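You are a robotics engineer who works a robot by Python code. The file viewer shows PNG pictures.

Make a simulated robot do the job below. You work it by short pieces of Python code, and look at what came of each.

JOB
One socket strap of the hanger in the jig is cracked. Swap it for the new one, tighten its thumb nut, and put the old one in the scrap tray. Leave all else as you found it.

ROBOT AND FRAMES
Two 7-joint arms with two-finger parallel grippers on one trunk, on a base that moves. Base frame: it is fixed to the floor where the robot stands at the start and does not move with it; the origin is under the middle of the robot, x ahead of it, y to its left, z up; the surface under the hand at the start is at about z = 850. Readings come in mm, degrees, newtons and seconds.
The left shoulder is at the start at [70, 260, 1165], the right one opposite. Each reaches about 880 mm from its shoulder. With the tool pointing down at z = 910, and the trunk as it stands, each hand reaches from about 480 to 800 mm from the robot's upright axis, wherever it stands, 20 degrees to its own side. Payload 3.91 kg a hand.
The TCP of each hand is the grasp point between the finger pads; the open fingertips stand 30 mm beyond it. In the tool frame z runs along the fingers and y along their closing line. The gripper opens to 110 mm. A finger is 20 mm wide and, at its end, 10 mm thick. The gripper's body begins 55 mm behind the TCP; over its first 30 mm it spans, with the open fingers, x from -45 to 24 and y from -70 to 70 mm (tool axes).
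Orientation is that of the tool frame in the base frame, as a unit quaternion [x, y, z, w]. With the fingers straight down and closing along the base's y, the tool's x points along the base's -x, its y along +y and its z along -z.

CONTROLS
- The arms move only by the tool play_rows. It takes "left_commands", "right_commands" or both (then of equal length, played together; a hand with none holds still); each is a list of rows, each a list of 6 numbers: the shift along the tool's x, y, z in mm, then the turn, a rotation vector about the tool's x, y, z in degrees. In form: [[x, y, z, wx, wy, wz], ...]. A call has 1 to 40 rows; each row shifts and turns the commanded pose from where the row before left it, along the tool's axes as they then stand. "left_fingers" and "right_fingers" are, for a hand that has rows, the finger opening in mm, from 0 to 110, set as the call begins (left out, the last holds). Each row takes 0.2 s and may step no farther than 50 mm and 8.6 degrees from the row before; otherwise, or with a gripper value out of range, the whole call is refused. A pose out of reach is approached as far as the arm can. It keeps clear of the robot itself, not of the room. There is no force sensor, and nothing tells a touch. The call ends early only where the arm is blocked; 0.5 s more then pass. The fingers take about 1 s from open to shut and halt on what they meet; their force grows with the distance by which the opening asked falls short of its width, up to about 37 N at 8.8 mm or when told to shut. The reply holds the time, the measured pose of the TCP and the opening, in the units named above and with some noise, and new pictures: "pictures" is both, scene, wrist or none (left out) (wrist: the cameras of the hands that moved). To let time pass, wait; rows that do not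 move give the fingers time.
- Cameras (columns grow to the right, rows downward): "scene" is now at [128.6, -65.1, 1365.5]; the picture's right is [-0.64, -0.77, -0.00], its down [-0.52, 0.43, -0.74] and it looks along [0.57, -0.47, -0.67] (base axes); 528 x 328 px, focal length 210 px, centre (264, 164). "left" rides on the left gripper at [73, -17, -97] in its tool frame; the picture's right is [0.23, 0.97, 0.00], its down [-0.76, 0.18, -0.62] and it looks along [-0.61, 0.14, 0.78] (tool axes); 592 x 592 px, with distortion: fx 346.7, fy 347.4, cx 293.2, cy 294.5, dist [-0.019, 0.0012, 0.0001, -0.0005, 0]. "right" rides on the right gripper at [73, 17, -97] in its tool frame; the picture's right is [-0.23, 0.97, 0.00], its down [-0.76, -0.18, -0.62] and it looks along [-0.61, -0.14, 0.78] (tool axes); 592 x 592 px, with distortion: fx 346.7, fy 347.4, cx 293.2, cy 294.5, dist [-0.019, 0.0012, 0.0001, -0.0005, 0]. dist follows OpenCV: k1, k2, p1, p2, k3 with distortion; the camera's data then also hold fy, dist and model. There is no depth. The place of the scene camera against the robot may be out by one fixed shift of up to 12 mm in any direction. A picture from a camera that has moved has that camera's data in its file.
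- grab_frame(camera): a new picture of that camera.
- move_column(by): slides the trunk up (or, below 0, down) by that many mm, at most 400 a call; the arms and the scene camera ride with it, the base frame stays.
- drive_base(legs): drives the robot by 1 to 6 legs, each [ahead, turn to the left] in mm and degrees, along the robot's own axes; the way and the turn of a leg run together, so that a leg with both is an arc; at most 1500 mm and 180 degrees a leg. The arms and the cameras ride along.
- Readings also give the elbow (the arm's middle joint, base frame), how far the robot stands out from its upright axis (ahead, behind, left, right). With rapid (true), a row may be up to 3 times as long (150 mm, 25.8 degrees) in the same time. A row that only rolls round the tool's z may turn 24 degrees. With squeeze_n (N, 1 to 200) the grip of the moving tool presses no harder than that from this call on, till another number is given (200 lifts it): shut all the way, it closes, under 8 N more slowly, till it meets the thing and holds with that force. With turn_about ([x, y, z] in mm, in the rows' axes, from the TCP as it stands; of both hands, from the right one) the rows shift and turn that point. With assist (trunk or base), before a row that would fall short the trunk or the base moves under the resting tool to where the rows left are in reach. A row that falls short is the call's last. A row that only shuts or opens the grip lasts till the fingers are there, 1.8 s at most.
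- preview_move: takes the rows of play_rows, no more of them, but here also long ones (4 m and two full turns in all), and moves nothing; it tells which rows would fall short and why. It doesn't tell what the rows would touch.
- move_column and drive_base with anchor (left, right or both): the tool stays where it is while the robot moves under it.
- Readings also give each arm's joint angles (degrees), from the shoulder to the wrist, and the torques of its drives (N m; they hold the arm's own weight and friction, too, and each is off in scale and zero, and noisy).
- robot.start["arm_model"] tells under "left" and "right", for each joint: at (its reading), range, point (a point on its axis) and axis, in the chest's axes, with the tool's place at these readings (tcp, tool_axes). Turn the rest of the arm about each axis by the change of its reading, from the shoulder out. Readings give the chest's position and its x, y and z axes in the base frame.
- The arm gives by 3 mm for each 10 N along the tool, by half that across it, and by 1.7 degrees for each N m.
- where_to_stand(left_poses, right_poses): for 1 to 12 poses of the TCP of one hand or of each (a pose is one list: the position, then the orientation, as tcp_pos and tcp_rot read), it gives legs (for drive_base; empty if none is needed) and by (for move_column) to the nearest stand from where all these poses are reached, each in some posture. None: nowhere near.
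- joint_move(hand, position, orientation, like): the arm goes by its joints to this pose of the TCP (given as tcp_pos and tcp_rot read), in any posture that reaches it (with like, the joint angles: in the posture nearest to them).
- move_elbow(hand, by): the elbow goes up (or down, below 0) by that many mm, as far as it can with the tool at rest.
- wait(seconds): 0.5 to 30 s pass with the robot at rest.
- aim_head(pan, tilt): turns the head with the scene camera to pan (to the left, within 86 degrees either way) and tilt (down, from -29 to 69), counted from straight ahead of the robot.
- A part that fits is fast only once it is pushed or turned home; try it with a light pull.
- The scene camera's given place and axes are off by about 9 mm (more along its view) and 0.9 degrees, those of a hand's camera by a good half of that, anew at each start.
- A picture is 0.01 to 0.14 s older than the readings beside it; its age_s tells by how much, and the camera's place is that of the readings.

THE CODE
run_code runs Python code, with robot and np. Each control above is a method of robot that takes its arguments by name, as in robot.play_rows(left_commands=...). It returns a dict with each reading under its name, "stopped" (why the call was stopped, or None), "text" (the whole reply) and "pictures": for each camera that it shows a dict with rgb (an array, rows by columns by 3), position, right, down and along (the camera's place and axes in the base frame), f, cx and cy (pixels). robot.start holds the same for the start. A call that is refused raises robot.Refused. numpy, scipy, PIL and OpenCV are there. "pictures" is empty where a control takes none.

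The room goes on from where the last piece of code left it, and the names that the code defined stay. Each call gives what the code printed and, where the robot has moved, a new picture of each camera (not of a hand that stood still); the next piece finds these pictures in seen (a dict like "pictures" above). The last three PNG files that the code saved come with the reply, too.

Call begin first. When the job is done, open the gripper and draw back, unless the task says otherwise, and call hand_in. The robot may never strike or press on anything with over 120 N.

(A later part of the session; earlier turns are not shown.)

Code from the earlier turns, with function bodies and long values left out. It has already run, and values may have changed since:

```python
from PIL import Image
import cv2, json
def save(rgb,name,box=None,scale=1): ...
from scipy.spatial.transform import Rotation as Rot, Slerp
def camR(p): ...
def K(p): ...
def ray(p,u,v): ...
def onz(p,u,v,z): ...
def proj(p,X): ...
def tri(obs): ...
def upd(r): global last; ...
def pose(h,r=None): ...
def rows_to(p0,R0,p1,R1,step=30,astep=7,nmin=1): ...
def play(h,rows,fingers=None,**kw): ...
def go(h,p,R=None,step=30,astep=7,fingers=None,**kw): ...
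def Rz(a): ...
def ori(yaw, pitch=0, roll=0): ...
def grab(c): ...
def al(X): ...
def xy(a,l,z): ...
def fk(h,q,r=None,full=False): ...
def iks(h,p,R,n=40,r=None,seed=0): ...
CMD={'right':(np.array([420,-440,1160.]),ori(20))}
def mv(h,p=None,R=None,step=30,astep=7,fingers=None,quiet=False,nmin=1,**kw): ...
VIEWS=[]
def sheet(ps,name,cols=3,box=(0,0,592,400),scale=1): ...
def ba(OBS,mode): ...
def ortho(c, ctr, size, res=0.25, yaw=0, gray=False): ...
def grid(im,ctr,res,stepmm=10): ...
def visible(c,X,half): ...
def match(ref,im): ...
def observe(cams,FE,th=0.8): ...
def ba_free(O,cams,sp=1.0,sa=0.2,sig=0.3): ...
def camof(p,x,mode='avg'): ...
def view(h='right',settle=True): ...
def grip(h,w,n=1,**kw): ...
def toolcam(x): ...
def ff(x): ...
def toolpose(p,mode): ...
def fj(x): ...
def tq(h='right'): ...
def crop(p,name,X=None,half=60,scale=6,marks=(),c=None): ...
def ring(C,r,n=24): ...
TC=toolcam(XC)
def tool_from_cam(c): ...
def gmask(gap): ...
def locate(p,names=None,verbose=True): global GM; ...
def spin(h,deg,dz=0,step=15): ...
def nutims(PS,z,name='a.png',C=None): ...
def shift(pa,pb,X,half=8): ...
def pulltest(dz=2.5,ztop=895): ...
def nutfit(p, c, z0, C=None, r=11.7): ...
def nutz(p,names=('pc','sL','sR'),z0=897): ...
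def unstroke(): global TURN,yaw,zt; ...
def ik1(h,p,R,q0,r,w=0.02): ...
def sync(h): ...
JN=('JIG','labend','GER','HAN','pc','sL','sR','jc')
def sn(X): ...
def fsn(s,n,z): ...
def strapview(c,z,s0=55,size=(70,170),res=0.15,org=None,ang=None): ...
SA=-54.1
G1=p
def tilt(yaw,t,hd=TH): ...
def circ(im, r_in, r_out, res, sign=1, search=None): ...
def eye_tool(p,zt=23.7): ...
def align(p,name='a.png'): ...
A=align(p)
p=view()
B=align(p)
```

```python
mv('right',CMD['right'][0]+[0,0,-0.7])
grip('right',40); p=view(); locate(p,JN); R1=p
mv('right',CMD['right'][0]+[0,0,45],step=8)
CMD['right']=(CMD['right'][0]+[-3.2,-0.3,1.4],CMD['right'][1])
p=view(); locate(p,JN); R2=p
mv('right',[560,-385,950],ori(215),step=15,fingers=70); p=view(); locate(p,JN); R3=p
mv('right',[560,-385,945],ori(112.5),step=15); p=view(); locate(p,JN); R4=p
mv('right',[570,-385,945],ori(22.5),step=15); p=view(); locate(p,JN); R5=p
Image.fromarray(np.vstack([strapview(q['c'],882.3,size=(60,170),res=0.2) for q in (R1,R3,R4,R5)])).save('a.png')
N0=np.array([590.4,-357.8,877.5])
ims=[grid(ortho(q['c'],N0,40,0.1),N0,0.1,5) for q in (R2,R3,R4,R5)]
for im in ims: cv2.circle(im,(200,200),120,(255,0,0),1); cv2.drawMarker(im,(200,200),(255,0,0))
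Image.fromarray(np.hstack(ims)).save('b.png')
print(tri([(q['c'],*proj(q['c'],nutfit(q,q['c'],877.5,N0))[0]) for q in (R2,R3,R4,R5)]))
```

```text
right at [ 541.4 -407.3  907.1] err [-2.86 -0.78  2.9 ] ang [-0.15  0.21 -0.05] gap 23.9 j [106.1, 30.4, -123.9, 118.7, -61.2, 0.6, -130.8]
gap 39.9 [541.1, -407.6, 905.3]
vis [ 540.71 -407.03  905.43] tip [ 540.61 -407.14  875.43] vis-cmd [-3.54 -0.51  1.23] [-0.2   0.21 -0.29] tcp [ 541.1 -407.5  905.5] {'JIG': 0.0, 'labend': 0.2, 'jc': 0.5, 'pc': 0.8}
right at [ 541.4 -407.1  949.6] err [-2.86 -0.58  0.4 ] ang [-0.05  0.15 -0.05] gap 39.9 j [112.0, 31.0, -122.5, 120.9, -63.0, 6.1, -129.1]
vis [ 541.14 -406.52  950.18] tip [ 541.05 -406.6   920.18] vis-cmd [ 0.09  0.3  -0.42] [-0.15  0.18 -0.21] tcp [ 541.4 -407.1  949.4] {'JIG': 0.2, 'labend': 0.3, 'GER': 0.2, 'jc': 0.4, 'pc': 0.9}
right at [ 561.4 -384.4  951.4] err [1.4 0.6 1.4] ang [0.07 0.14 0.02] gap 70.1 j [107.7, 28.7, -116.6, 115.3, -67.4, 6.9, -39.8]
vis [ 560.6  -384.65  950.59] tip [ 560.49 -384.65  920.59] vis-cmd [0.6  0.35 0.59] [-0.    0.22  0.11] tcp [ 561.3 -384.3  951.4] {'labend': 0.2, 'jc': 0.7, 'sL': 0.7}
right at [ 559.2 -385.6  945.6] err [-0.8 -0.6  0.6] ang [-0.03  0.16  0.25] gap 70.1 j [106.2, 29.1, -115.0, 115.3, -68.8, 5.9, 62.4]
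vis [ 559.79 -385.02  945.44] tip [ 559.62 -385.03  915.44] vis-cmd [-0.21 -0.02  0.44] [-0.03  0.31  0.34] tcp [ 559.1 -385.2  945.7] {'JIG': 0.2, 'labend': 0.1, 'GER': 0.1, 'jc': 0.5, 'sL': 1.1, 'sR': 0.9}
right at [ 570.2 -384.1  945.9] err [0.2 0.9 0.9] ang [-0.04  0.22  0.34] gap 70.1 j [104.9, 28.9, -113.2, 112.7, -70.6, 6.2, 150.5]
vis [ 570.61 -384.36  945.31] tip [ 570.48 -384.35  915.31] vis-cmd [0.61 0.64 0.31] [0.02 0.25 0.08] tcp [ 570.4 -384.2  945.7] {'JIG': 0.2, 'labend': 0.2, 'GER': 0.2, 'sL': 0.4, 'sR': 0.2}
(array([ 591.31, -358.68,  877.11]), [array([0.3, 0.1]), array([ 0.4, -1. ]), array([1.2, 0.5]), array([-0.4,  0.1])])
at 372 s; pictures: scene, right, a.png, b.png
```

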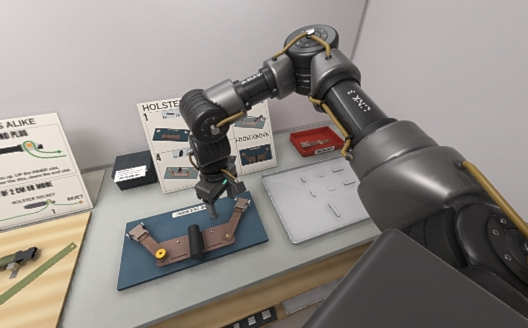

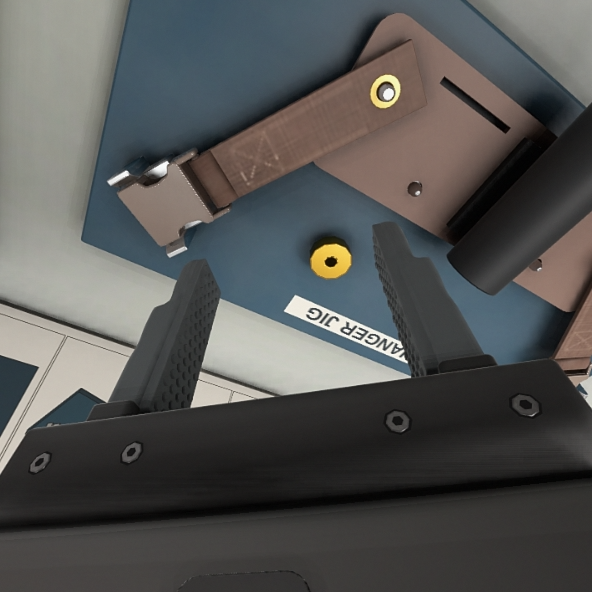

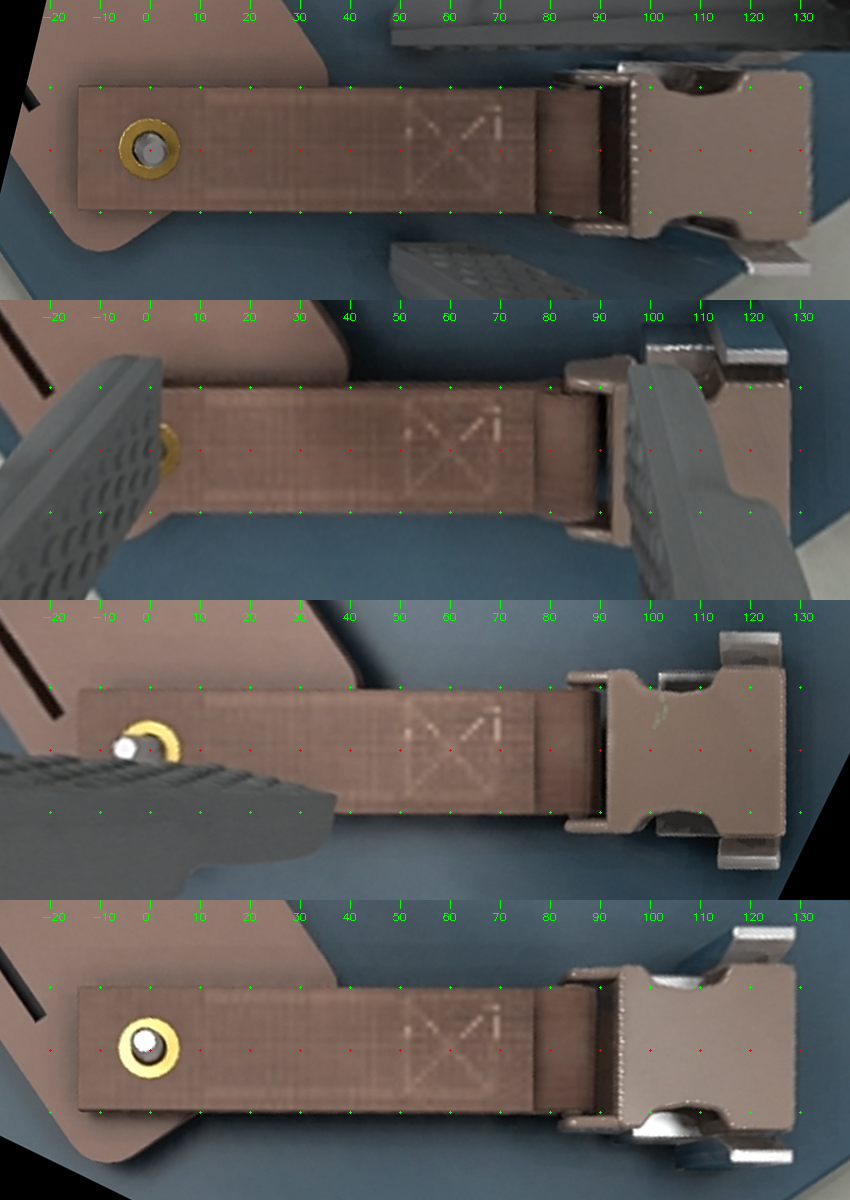

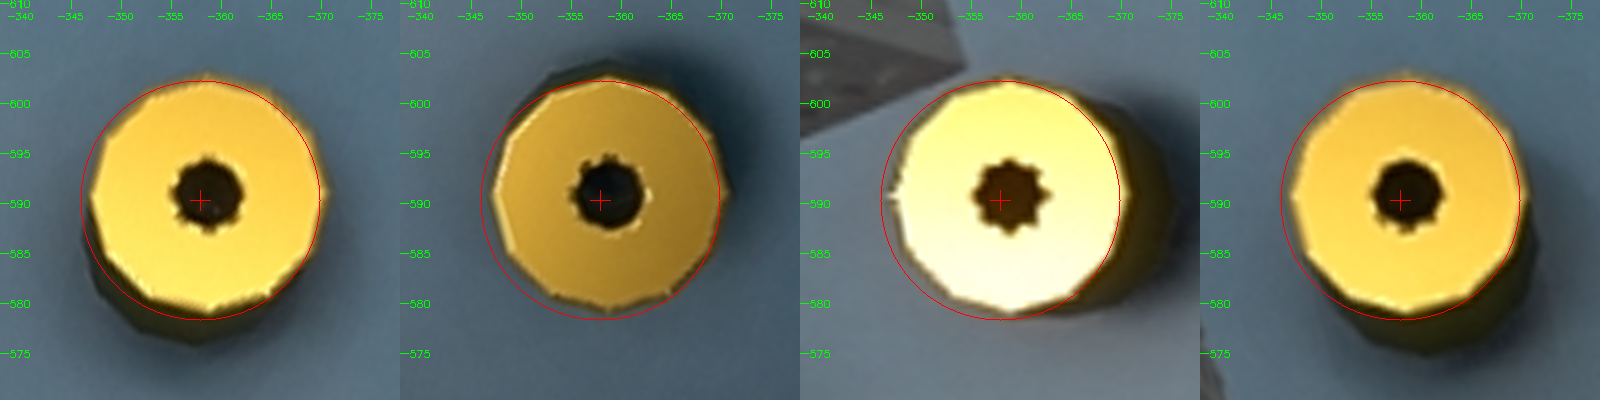

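```python
N0=np.array([591.0,-358.6,877.4])
LN=('JIG','labend','GER','HAN','jc')
mv('right',[N0[0],N0[1],935],step=15,fingers=38)
spin('right',270,step=18)
mv('right',[N0[0],N0[1],902],step=8)
p=view(); locate(p,LN); print(nutfit(p,p['c'],877.4,N0))
d=np.r_[N0[:2]-(p['vt']+p['vR'].apply([0,0,24]))[:2],897.0-p['vt'][2]]; print(d)
mv('right',CMD['right'][0]+d,step=2.5)
p=view(); locate(p,LN); print(nutfit(p,p['c'],877.4,N0)); print(tq())
t=p['vt']+p['vR'].apply([0,0,19]); crop(p,'a.png',N0,60,6,[ring([t[0],t[1],877.4],12),[t[0],t[1],877.4]],c=p['c'])
```

```text
right at [ 590.6 -357.5  935.8] err [-0.4  1.1  0.8] ang [0.07 0.25 0.46] gap 39.9 j [102.9, 24.4, -112.8, 106.1, -70.0, 6.7, 148.8]
right at [ 590.8 -357.1  901. ] err [-0.2  1.5 -1. ] ang [-0.13  0.22  0.34] gap 37.9 j [106.7, 19.6, -127.7, 105.7, -55.5, 7.1, -118.8]
vis [ 590.6  -357.61  902.82] tip [ 590.55 -357.65  872.82] vis-cmd [-0.4   0.99  0.82] [-0.08  0.09  0.19] tcp [ 590.7 -357.   901. ] {'GER': 0.1, 'HAN': 0.1}
[ 590.75 -358.75  877.4 ]
[ 0.44 -0.96 -5.82]
right at [ 590.4 -360.2  898.5] err [-1.04 -0.64  2.32] ang [-0.03  0.16  0.34] gap 37.9 j [106.2, 19.8, -128.0, 105.6, -55.3, 6.7, -119.1]
vis [ 590.42 -359.74  898.38] tip [ 590.36 -359.77  868.38] vis-cmd [-1.02 -0.19  2.2 ] [-0.06  0.11  0.18] tcp [ 590.4 -360.3  898.5] {'GER': 0.1, 'HAN': 0.1}
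[ 590.75 -358.85  877.4 ]
[21.36 -0.22  6.23 -0.14 -0.14 -0.25 -0.1 ]
at 380 s; pictures: scene, right, a.png
```

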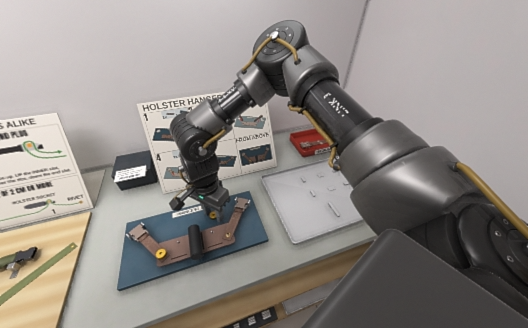

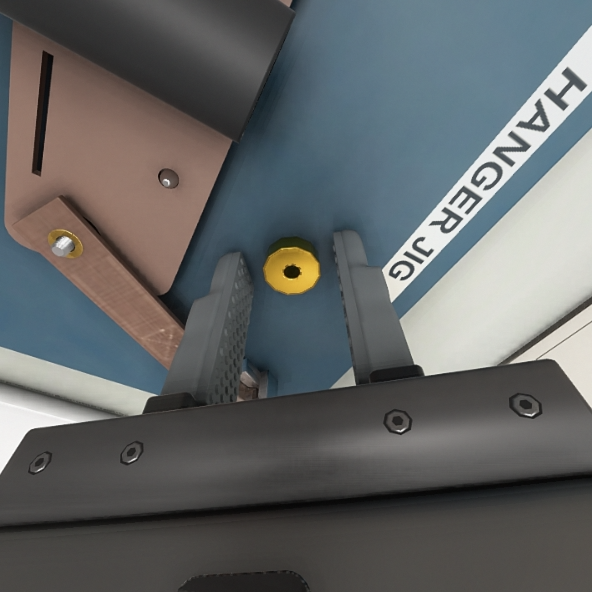

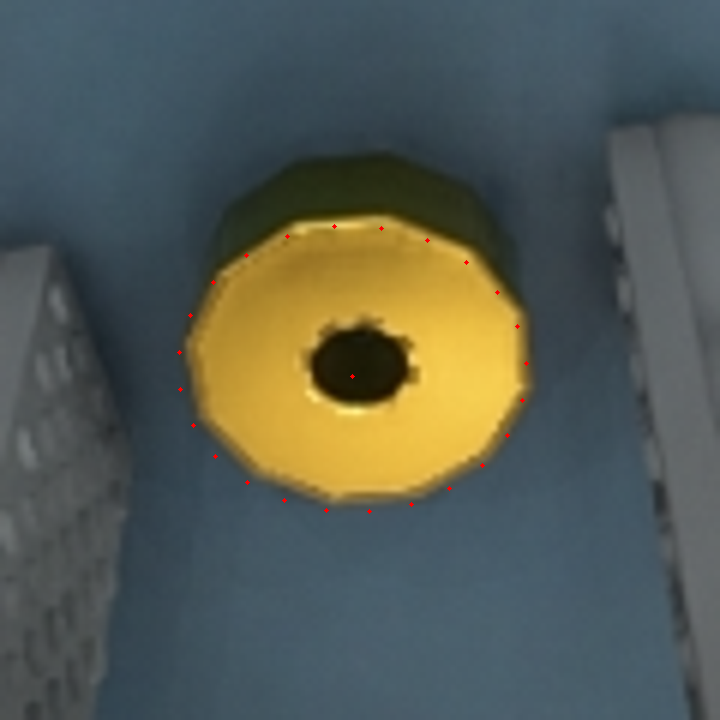

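```python
mv('right',CMD['right'][0]+[0.4,0.9,-2.2],step=1.2)
p=view(); locate(p,LN); print(nutfit(p,p['c'],877.4,N0)); print(tq())
grip('right',0,squeeze_n=25)
K0=view(); locate(K0,LN); print(nutfit(K0,K0['c'],877.4,N0)); print(tq())
def nut_tool(p,zt):
    c=dict(p)
    for k in ('position','right','down','along'): c[k]=TC[k]
    return nutfit(p,c,zt,[0,0])
ZN=K0['vt'][2]-877.4; print('nut in tool',nut_tool(K0,ZN))
ims=[K0]
for k in range(3):
    mv('right',CMD['right'][0]+[0,0,3],step=1.5,quiet=True); upd(robot.wait(seconds=1)); p=view(); print(p['gap'],nut_tool(p,ZN)); ims.append(p)
sheet(ims,'a.png',4,(230,200,350,330),3.5)
```

```text
right at [ 591.3 -359.4  896.3] err [-0.54 -0.74  2.32] ang [-0.1   0.06  0.25] gap 37.8 j [105.9, 19.6, -128.0, 105.4, -55.3, 6.4, -119.0]
vis [ 590.54 -358.92  896.43] tip [ 590.53 -358.96  866.43] vis-cmd [-1.3  -0.26  2.45] [-0.08  0.01  0.08] tcp [ 591.3 -359.2  896.3] {'GER': 0.1, 'HAN': 0.1}
[ 590.85 -358.75  877.4 ]
[20.07 -0.13  6.51  0.92  0.4  -0.14 -0.17]
gap 21.5 [590.5, -357.5, 896.1]
vis [ 590.47 -358.07  896.57] tip [ 590.48 -358.05  866.57] vis-cmd [-1.37  0.59  2.59] [ 0.02 -0.01  0.12] tcp [ 590.5 -357.5  896.1] {'GER': 0.1, 'HAN': 0.1}
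[ 590.95 -358.85  877.4 ]
[19.67 -0.01  6.01  0.22  0.05 -0.26 -0.1 ]
nut in tool [-0.95  0.15 19.17]
21.6 [-0.95  0.15 19.17]
21.6 [-0.95  0.15 19.17]
21.6 [-0.95  0.15 19.17]
at 389 s; pictures: scene, right, a.png
```

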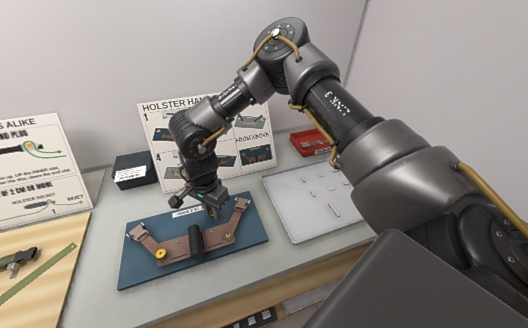

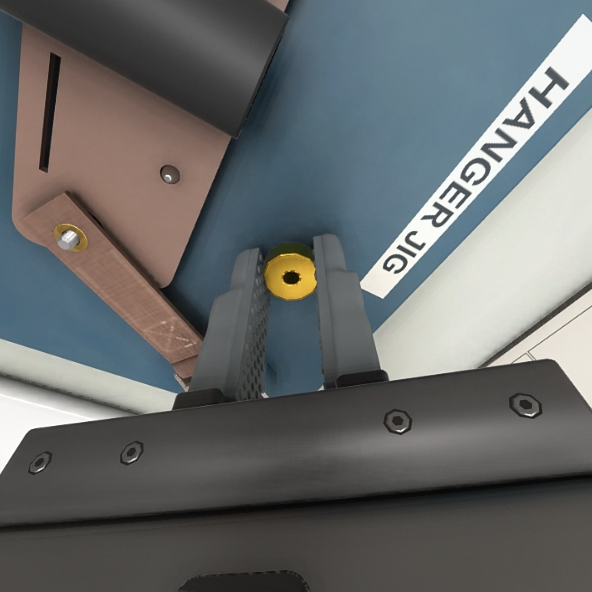

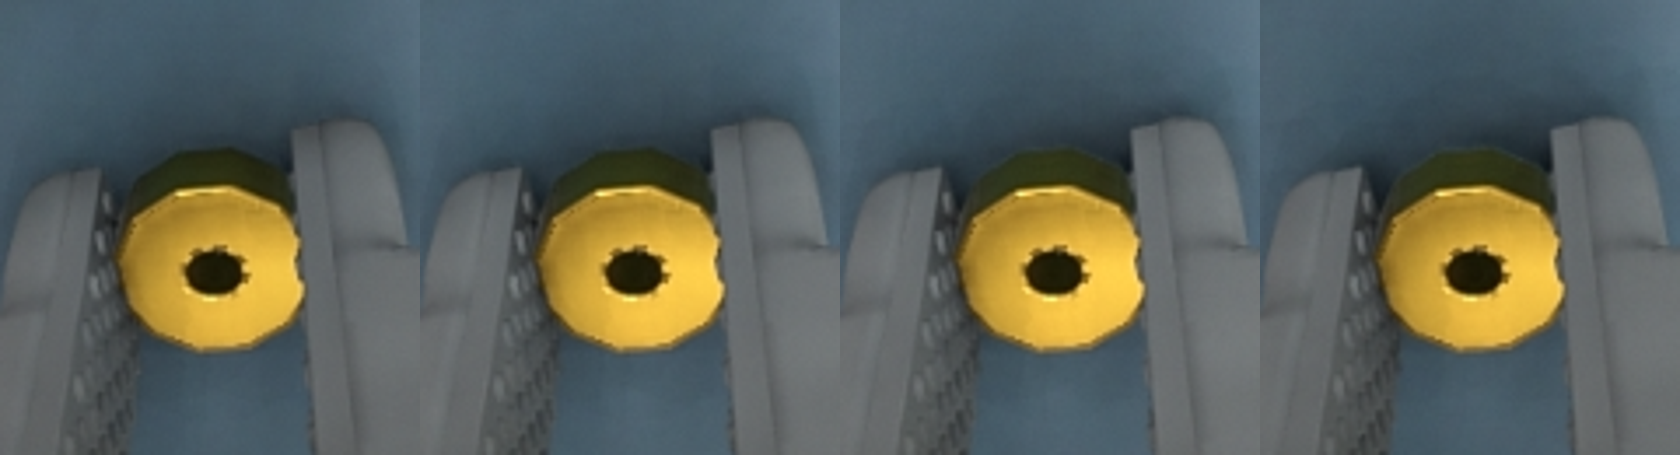

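```python
NT=np.array([-0.8,0.1,19.0])
CMD['right']=(CMD['right'][0]+[-1.0,0.3,1.8],CMD['right'][1])
mv('right',[CMD['right'][0][0],CMD['right'][0][1],932],step=5)
tgt=np.array([504.8,-356.4,0])-ori(292.5).apply([NT[0],NT[1],0])
mv('right',[tgt[0],tgt[1],932],step=8)
def nalign(p):
    c=locate(p,JN); nb=p['vt']+p['vR'].apply(NT+[0,0,12])
    print('nut bottom',nb,'in hand',nut_tool(p,19.0),'gap',p['gap'])
    ctr=np.array([nb[0],nb[1],882.6]); im=np.ascontiguousarray(ortho(c,ctr,30,0.05)); h=im.shape[0]
    cv2.drawMarker(im,(h//2,h//2),(255,0,0),markerSize=14); cv2.circle(im,(h//2,h//2),int(6.1/0.05),(0,255,0),1)
    return grid(im,ctr,0.05,5)
p=view(); Image.fromarray(nalign(p)).save('a.png')
```

```text
right at [ 590.6 -359.1  931.4] err [-0.24 -0.74 -0.6 ] ang [-0.16 -0.03  0.09] gap 21.6 j [109.8, 20.5, -126.1, 107.1, -57.4, 9.7, -118.1]
right at [ 504.4 -357.3  931.4] err [-0.  -1.6 -0.6] ang [-0.16 -0.03  0.09] gap 21.6 j [110.4, 22.5, -123.6, 126.4, -58.8, 0.9, -103.1]
vis [ 505.11 -356.69  931.54] tip [ 505.13 -356.8   901.54] vis-cmd [ 0.71 -0.99 -0.46] [-0.21 -0.04 -0.1 ] tcp [ 504.5 -357.2  931.3] {'JIG': 0.1, 'labend': 0.1, 'jc': 0.3, 'sL': 0.1, 'sR': 0.3, 'pc': 0.3}
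nut bottom [ 505.53 -357.5   900.54] in hand [-0.75  0.25 19.  ] gap 21.6
at 394 s; pictures: scene, right, a.png
```

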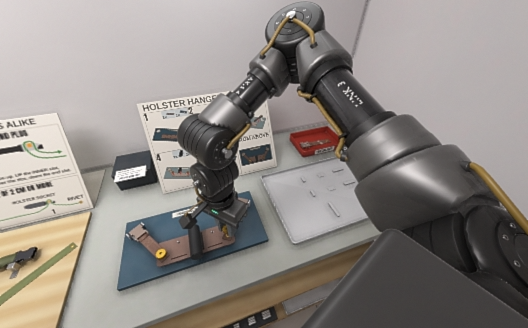

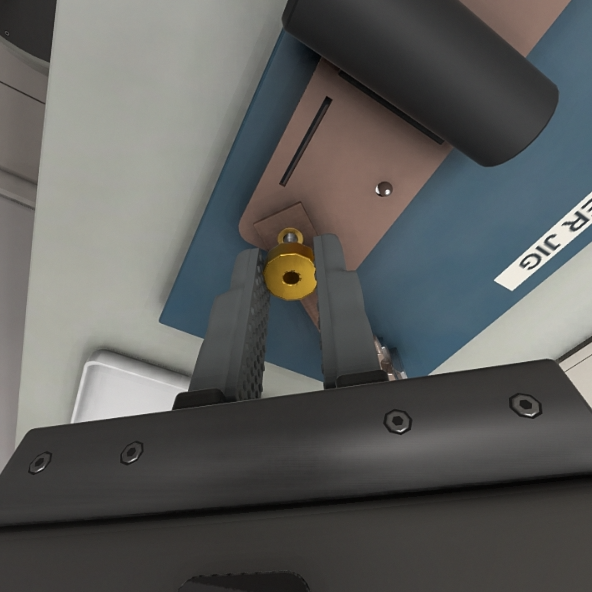

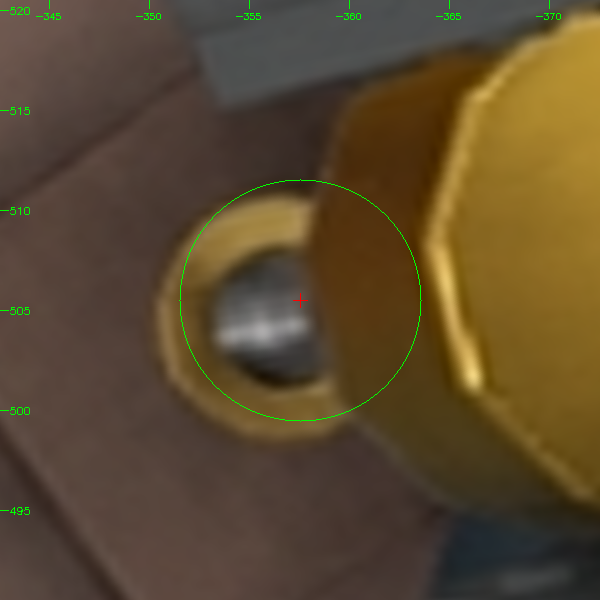

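```python
SX=np.array([504.7,-356.5])
def servo_nut(zb,step=2):
    p=VIEWS[-1]; nb=p['vt']+p['vR'].apply(NT+[0,0,12])
    d=np.r_[SX-nb[:2],zb-nb[2]]
    mv('right',CMD['right'][0]+d,step=step,quiet=True)
    p=view(); im=nalign(p); print(tq()); return im
A=servo_nut(894); B=servo_nut(890.5)
Image.fromarray(np.hstack([A,B])).save('a.png')
```

```text
vis [ 503.98 -355.34  924.56] tip [ 503.98 -355.41  894.56] vis-cmd [ 0.41 -0.64 -0.89] [-0.14  0.01 -0.13] tcp [ 503.7 -355.9  924.7] {'JIG': 0.2, 'labend': 0.2, 'jc': 0.3, 'sL': 0.3, 'sR': 0.2}
nut bottom [ 504.38 -356.11  893.57] in hand [-0.75  0.25 19.  ] gap 21.6
[19.1   0.17  6.    0.53 -0.03 -0.19 -0.1 ]
vis [ 504.52 -355.63  921.78] tip [ 504.52 -355.69  891.78] vis-cmd [ 0.63 -0.54 -0.61] [-0.13 -0.   -0.1 ] tcp [ 505.2 -356.2  921.9] {'JIG': 0.1, 'labend': 0.1, 'jc': 0.1, 'sL': 0.1, 'sR': 0.4}
nut bottom [ 504.92 -356.4   890.78] in hand [-0.75  0.25 19.  ] gap 21.6
[18.65 -0.36  6.03  0.94 -0.05 -0.27 -0.11]
at 397 s; pictures: scene, right, a.png
```

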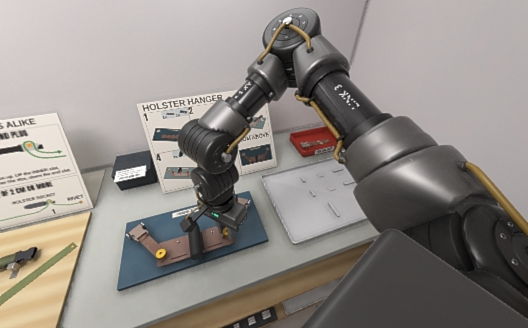

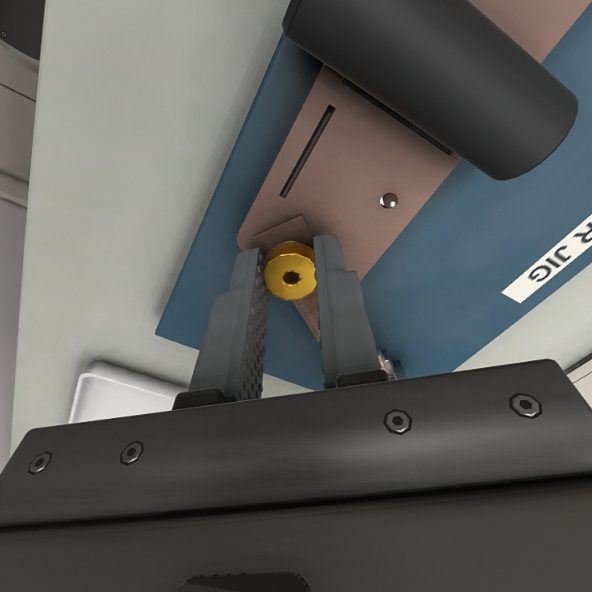

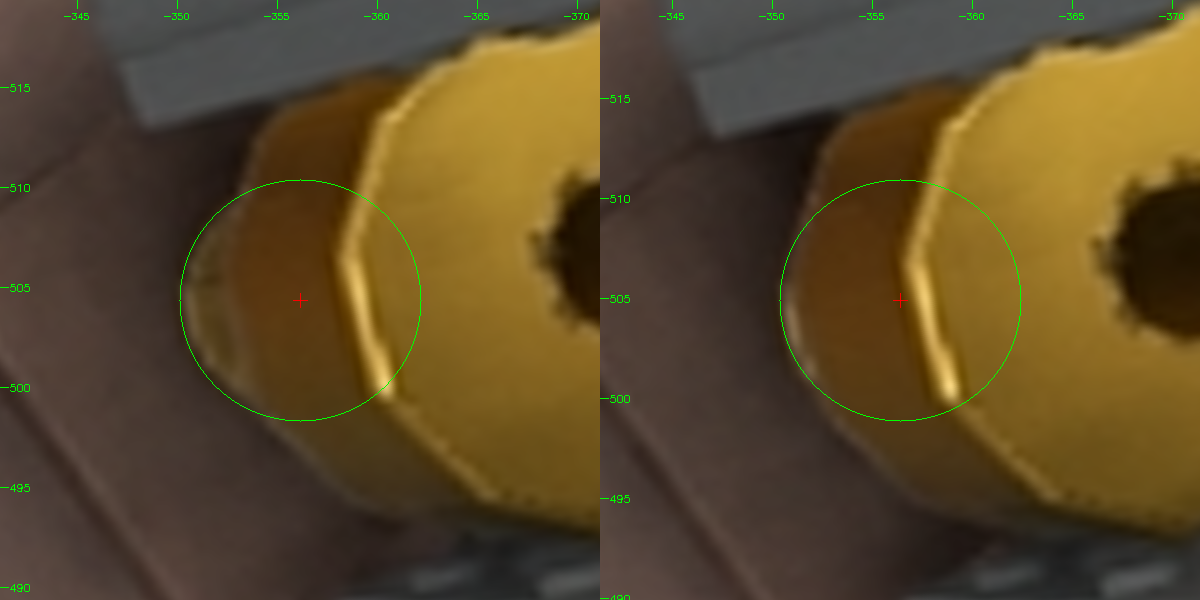

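```python
ims=[]
for k in range(3):
    mv('right',CMD['right'][0]+[-0.05,0,-1.7],step=0.9,quiet=True)
    p=view(); ims.append(nalign(p)); print(tq(),nutz(p,z0=899))
Image.fromarray(np.hstack(ims)).save('a.png')
```

```text
vis [ 504.99 -355.58  919.96] tip [ 504.99 -355.63  889.96] vis-cmd [ 1.14 -0.49 -0.73] [-0.11  0.   -0.11] tcp [ 505.4 -356.3  920.5] {'JIG': 0.1, 'labend': 0.2, 'jc': 0.2, 'sL': 0.1, 'sR': 0.4}
nut bottom [ 505.38 -356.33  888.96] in hand [-0.75  0.25 19.  ] gap 21.6
[18.56 -0.56  6.16  0.33 -0.06 -0.23 -0.14] [ 505.78 -356.47  900.66]
vis [ 504.52 -356.1   917.91] tip [ 504.67 -356.11  887.91] vis-cmd [ 0.73 -1.02 -1.08] [-0.02 -0.29  0.15] tcp [ 505.  -356.4  918.3] {'JIG': 0.0, 'labend': 0.1, 'jc': 0.1, 'sL': 0.4, 'sR': 0.9}
nut bottom [ 505.08 -356.81  886.91] in hand [-0.75  0.25 19.  ] gap 21.6
[19.18 -0.43  6.5   1.05 -0.08 -0.18 -0.1 ] [ 505.22 -356.55  898.29]
vis [ 504.43 -356.1   917.56] tip [ 504.58 -356.09  887.57] vis-cmd [ 0.69 -1.01  0.27] [ 0.01 -0.28  0.05] tcp [ 504.7 -356.4  917.9] {'JIG': 0.1, 'labend': 0.1, 'jc': 0.2, 'sL': 0.4, 'sR': 0.3}
nut bottom [ 504.98 -356.79  886.57] in hand [-0.75  0.25 19.  ] gap 21.6
[17.23 -0.2   5.73  1.47  0.31 -0.03 -0.1 ] [ 505.2  -356.56  898.57]
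at 401 s; pictures: scene, right, a.png
```

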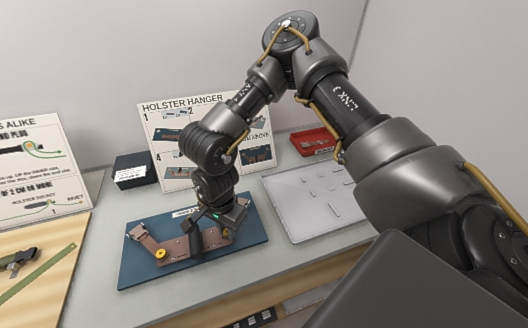

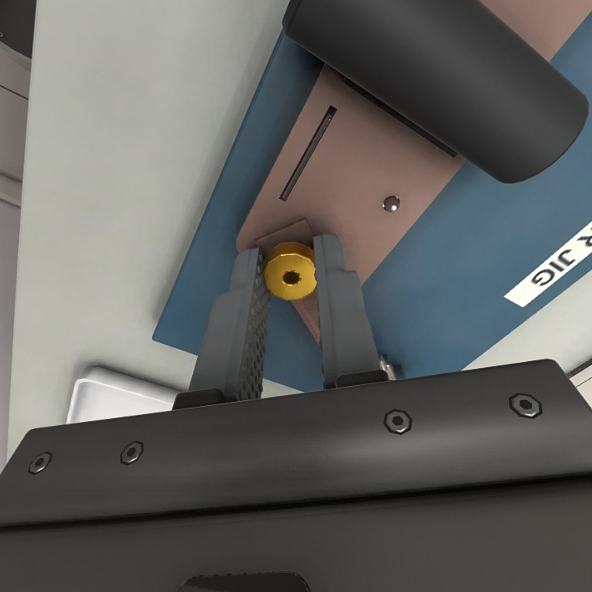

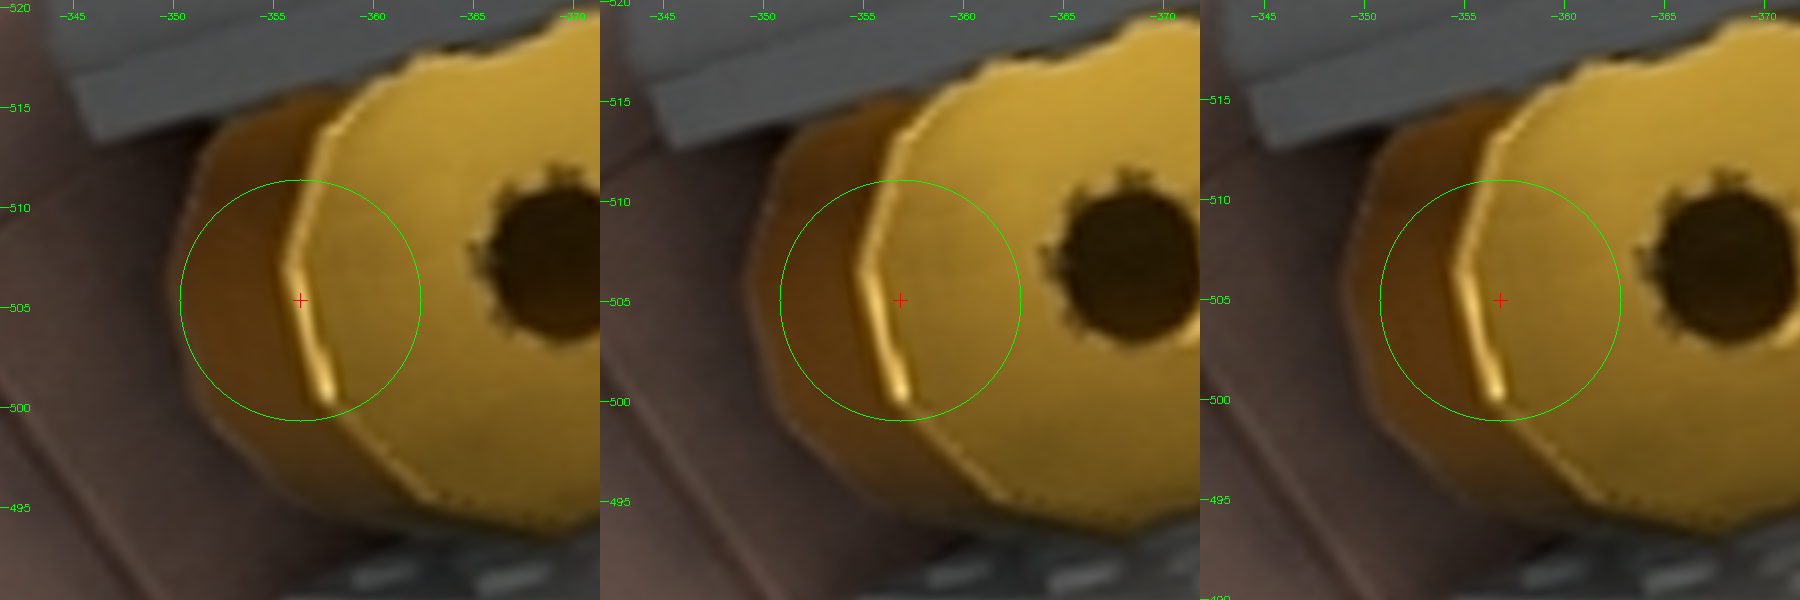

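```python
def spin_about(h,deg,dz,pt=(0,0),step=15):
    p0,R0=CMD[h]; n=int(np.ceil(abs(deg)/step)); rows=[]; pp,RR=p0,R0; o=np.array([pt[0],pt[1],0.]); C=p0+R0.apply(o)
    for i in range(1,n+1):
        R=R0*Rot.from_euler('z',-deg*i/n,degrees=True); p=C-R.apply(o)+[0,0,dz*i/n]
        rows.append([float(x) for x in RR.inv().apply(p-pp)]+[0,0,-deg/n]); pp,RR=p,R
    r=play(h,rows); CMD[h]=(pp,RR)
    if 'out of reach' in r['text'] or r.get('stopped'): print(r['text'])
    return r
def yawerr(): return np.degrees((pose('right')[1]*CMD['right'][1].inv()).as_rotvec())
DONE=0; ims=[]
for k in range(6):
    r=spin_about('right',-45,-0.125,(-0.7,0.1),step=7.5); DONE+=45
    print(DONE,yawerr(),r['right_finger_gap'],r['right_tcp_pos'],r['right_joint angles'][6],tq())
    if k%2: p=view(); locate(p,JN); print('   in hand',nut_tool(p,19.0)); ims.append(p)
    if abs(tq()[6]+0.1)>0.45: break
sheet(ims,'a.png',3,(200,170,380,350),3)
```

```text
45 [-0.06  0.1   0.48] 21.6 [505.2, -356.8, 917.4] -59.1 [17.89  0.38  5.89  0.8  -0.31 -0.29 -0.08]
90 [-0.13  0.09  0.34] 21.6 [505.0, -356.7, 917.3] -14.0 [17.16 -0.03  6.07  0.6  -0.08 -0.35 -0.09]
vis [ 505.19 -355.88  917.2 ] tip [ 505.18 -355.91  887.2 ] vis-cmd [ 0.48 -0.54  0.16] [-0.07  0.02  0.18] tcp [ 505.  -356.7  917.3] {'sL': 0.0}
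   in hand [-0.75  0.15 19.  ]
135 [0.25 0.07 0.35] 21.6 [504.7, -357.2, 917.5] 30.6 [16.75 -0.13  4.8   0.93 -0.43  0.08 -0.09]
180 [0.16 0.03 0.18] 21.6 [504.5, -357.7, 917.4] 75.5 [17.07  0.11  5.69  0.89  0.01 -0.3  -0.11]
vis [ 504.32 -357.4   916.99] tip [ 504.3  -357.35  886.99] vis-cmd [-0.14 -1.09  0.2 ] [0.08 0.05 0.04] tcp [ 504.5 -357.7  917.4] {'jc': 0.0}
   in hand [-0.85  0.35 19.  ]
225 [0.03 0.16 0.48] 21.6 [503.3, -357.3, 916.6] 120.3 [17.9   0.27  6.36  0.96 -0.27 -0.35 -0.12]
270 [0.11 0.02 0.57] 21.6 [503.5, -357.2, 916.4] 165.5 [18.12 -0.15  6.5   0.67 -0.33 -0.35  0.  ]
vis [ 504.53 -356.39  916.42] tip [ 504.54 -356.38  886.42] vis-cmd [ 1.03 -0.34 -0.12] [ 0.02 -0.02  0.54] tcp [ 503.5 -357.2  916.4] {'sL': 0.5, 'pc': 0.4}
   in hand [-0.85  0.15 19.  ]
at 412 s; pictures: scene, right, a.png
```

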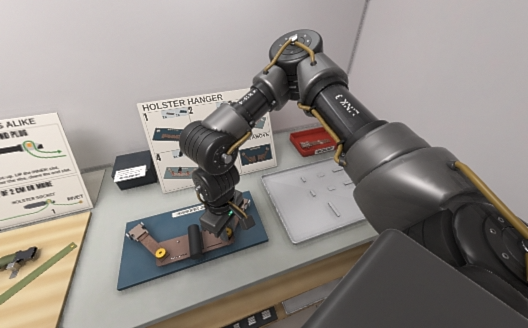

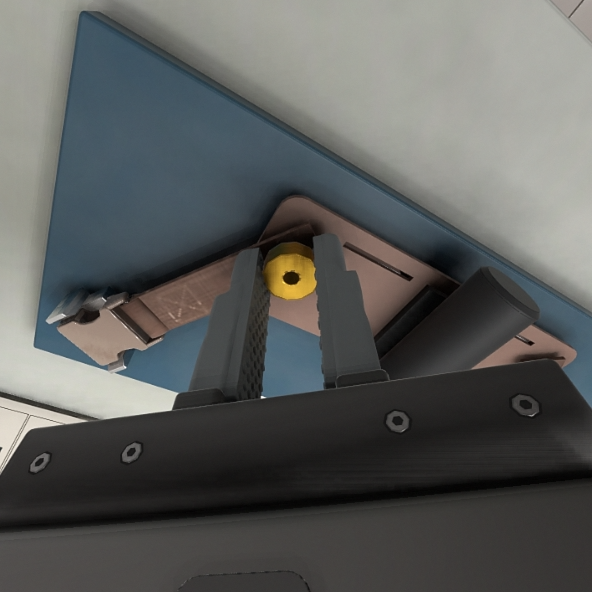

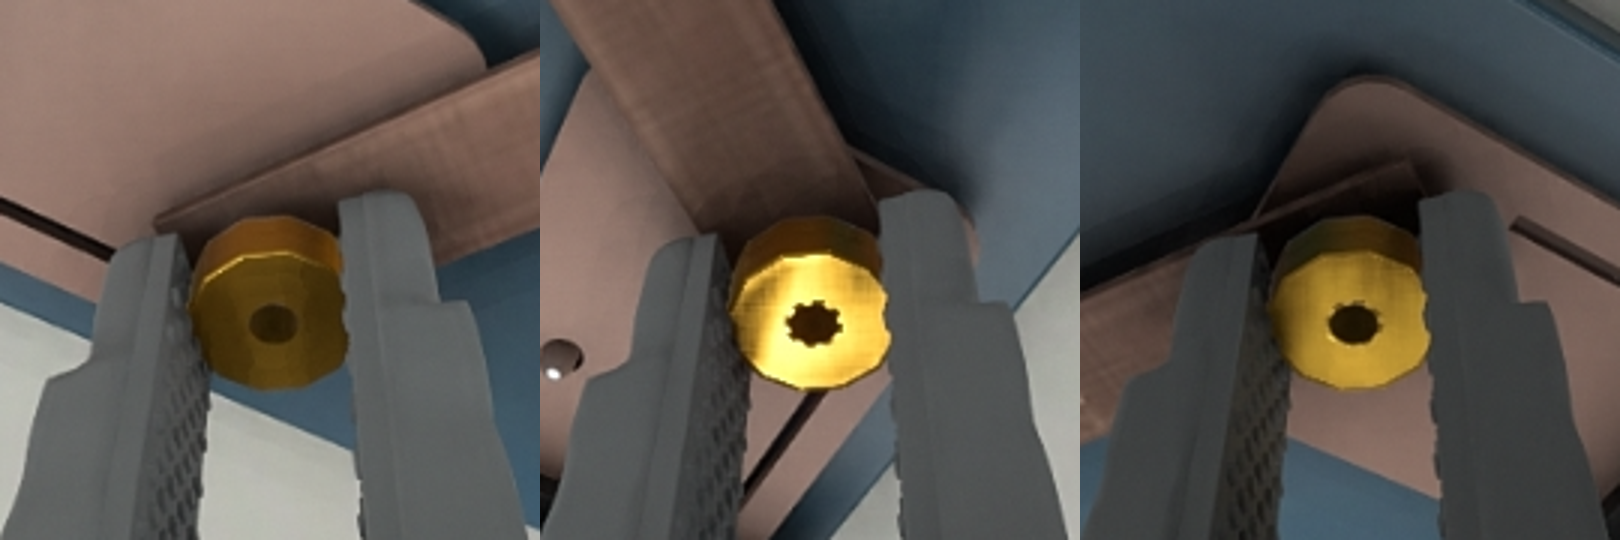

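```python
def regrip(ztip,back=270,sq=25):
    grip('right',38); mv('right',CMD['right'][0]+[0,0,2.5],quiet=True)
    spin('right',back,step=22.5)
    p=view(); locate(p,JN,False)
    for it in range(2):
        nz=nutz(p,z0=896); t=p['vt']+p['vR'].apply([0,0,24])
        d=np.r_[SX-t[:2],ztip+30-p['vt'][2]]
        if it and np.abs(d).max()<0.6: break
        mv('right',CMD['right'][0]+d,step=1.5,quiet=True)
        p=view(); locate(p,JN,False)
    print('regrip: vis',p['vt'],'nut top',nutz(p,z0=896))
    grip('right',0,squeeze_n=sq)
    q=view(); locate(q,JN,False); print('   held: vis',q['vt'],'nut top',nutz(q,z0=896),tq())
    return p,q
def tighten(total,stepdeg=45,lim=0.3):
    global DONE
    n=int(total/stepdeg)
    for k in range(n):
        r=spin_about('right',-stepdeg,-stepdeg/360,step=min(7.5,stepdeg)); DONE+=stepdeg
        print('  ',DONE,yawerr(),r['right_finger_gap'],r['right_tcp_pos'],r['right_joint angles'][6],tq()[6])
        if tq()[6]+0.1>lim: return True
    return False
ims=[]
for k in range(2):
    p,q=regrip(885.8-0.5*k); ims.append(p)
    if tighten(270): break
sheet(ims,'a.png',3,(200,170,380,350),3)
```

```text
gap 37.2 [502.6, -356.3, 914.7]
regrip: vis [ 504.77 -355.9   915.89] nut top [ 504.58 -356.64  897.68]
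gap 21.4 [503.8, -354.9, 916.8]
   held: vis [ 504.18 -355.55  915.87] nut top [ 504.8  -356.61  897.43] [18.52 -0.1   6.17  0.87 -0.09 -0.34 -0.13]
   315 [0.06 0.32 0.58] 21.4 [504.1, -354.6, 916.6] -59.2 -0.1
   360 [0.34 0.07 0.34] 21.4 [505.6, -355.3, 915.9] -14.6 -0.03
   405 [0.25 0.07 0.49] 21.4 [505.5, -355.7, 915.8] 30.4 -0.1
   450 [-0.   -0.   -0.07] 21.4 [505.5, -356.8, 914.8] 76.0 -0.09
   495 [-0.1  -0.06  0.17] 21.4 [504.9, -356.4, 915.4] 120.8 -0.09
   540 [-0.27  0.18  0.34] 21.4 [504.8, -356.1, 915.1] 165.8 -0.1
gap 37.5 [505.2, -354.4, 916.1]
regrip: vis [ 505.05 -356.64  915.78] nut top [ 504.69 -356.63  896.6 ]
gap 21.6 [505.0, -355.8, 915.2]
   held: vis [ 504.32 -355.91  915.83] nut top [ 504.69 -356.63  896.59] [18.69  0.04  6.25  0.74 -0.08 -0.36 -0.16]
   585 [0.25 0.03 0.23] 21.6 [505.5, -356.4, 915.6] -59.2 -0.09
   630 [0.22 0.04 0.23] 21.6 [505.1, -356.8, 915.5] -14.2 -0.14
   675 [ 0.22 -0.04  0.6 ] 21.6 [505.0, -356.6, 915.3] 30.6 -0.08
   720 [-0.   -0.    0.09] 21.6 [504.4, -355.8, 914.5] 75.9 -0.09
   765 [-0.19 -0.13  0.07] 21.6 [503.9, -355.8, 914.6] 121.2 -0.17
   810 [-0.29  0.29  0.46] 21.6 [505.7, -356.3, 915.0] 165.1 -0.08
at 448 s; pictures: scene, a.png
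```

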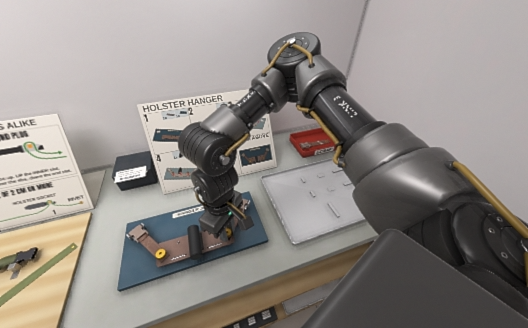

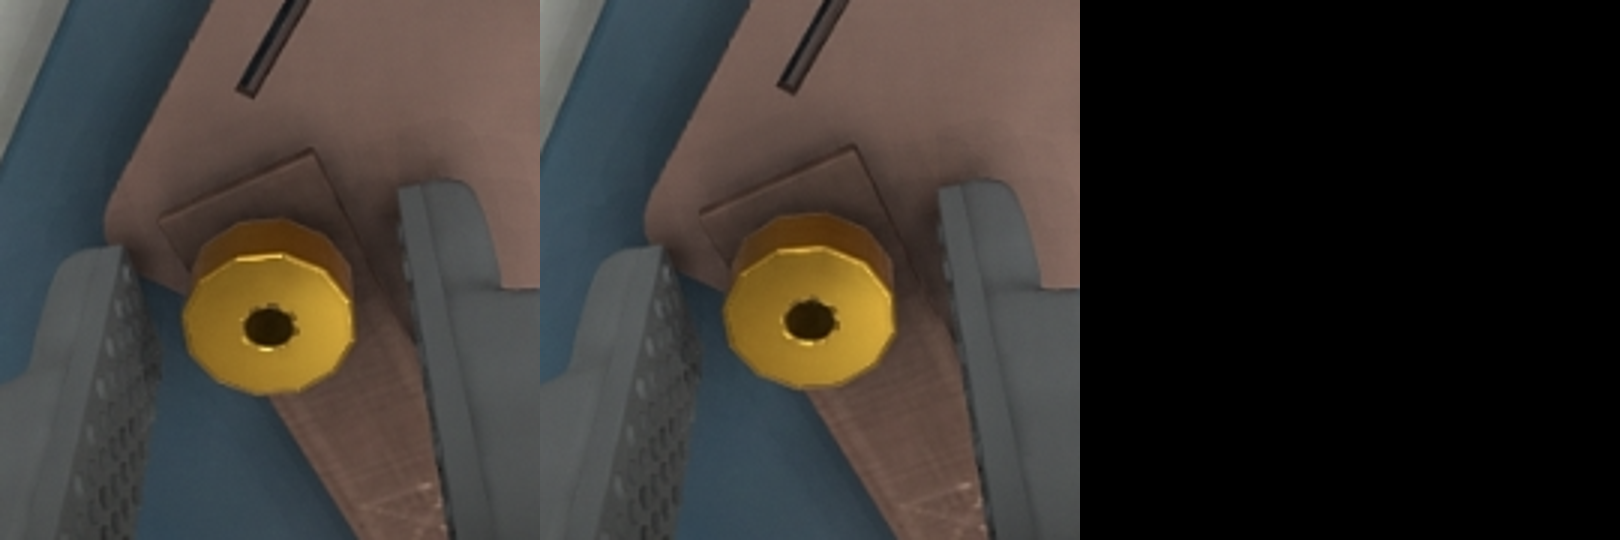

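```python
ims=[]
for k in range(2):
    p,q=regrip(885.0); ims.append(p)
    if tighten(270): break
sheet(ims,'a.png',3,(200,170,380,350),3)
```

```text
gap 37.6 [505.1, -355.0, 915.4]
regrip: vis [ 503.31 -356.22  915.56] nut top [ 504.91 -356.6   895.51]
gap 21.6 [504.4, -355.9, 915.5]
   held: vis [ 504.19 -355.99  914.82] nut top [ 504.86 -356.61  895.92] [18.85 -0.08  6.14  1.04 -0.06 -0.3  -0.15]
   855 [ 0.06 -0.1   0.33] 21.6 [504.5, -355.4, 915.4] -58.7 -0.13
   900 [-0.2  -0.16  0.68] 21.6 [504.5, -356.1, 915.3] -14.2 -0.11
   945 [-0.04 -0.22  0.35] 21.6 [504.2, -356.8, 914.8] 31.0 -0.1
   990 [-0.13 -0.19  0.18] 21.6 [504.1, -356.5, 914.7] 76.2 -0.12
   1035 [-0.03 -0.16  0.23] 21.6 [503.7, -356.5, 914.5] 120.8 -0.08
   1080 [-0.22 -0.04  0.1 ] 21.6 [504.3, -356.7, 914.8] 165.8 -0.15
gap 37.4 [504.0, -356.4, 915.2]
regrip: vis [ 504.42 -356.44  915.9 ] nut top [ 504.74 -356.62  895.18]
gap 21.5 [504.6, -356.1, 915.5]
   held: vis [ 504.49 -356.45  915.4 ] nut top [ 504.61 -356.64  895.44] [18.92  0.25  5.83  0.59 -0.17 -0.36 -0.13]
   1125 [-0.16  0.03  0.17] 21.5 [504.3, -355.9, 915.4] -58.6 -0.09
   1170 [-0.22 -0.04  0.23] 21.5 [503.1, -354.8, 915.1] -13.6 -0.05
   1215 [ 0.09 -0.13  0.13] 21.5 [504.1, -355.7, 915.9] 31.2 -0.13
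   1260 [ 0.03 -0.16 -0.07] 21.5 [504.1, -355.8, 916.0] 76.1 -0.09
   1305 [-0.1  -0.06  0.17] 21.5 [503.9, -356.9, 915.5] 120.9 -0.1
   1350 [-0.25  0.07  0.46] 21.5 [504.0, -356.8, 915.5] 165.4 -0.13
at 486 s; pictures: scene, a.png
```

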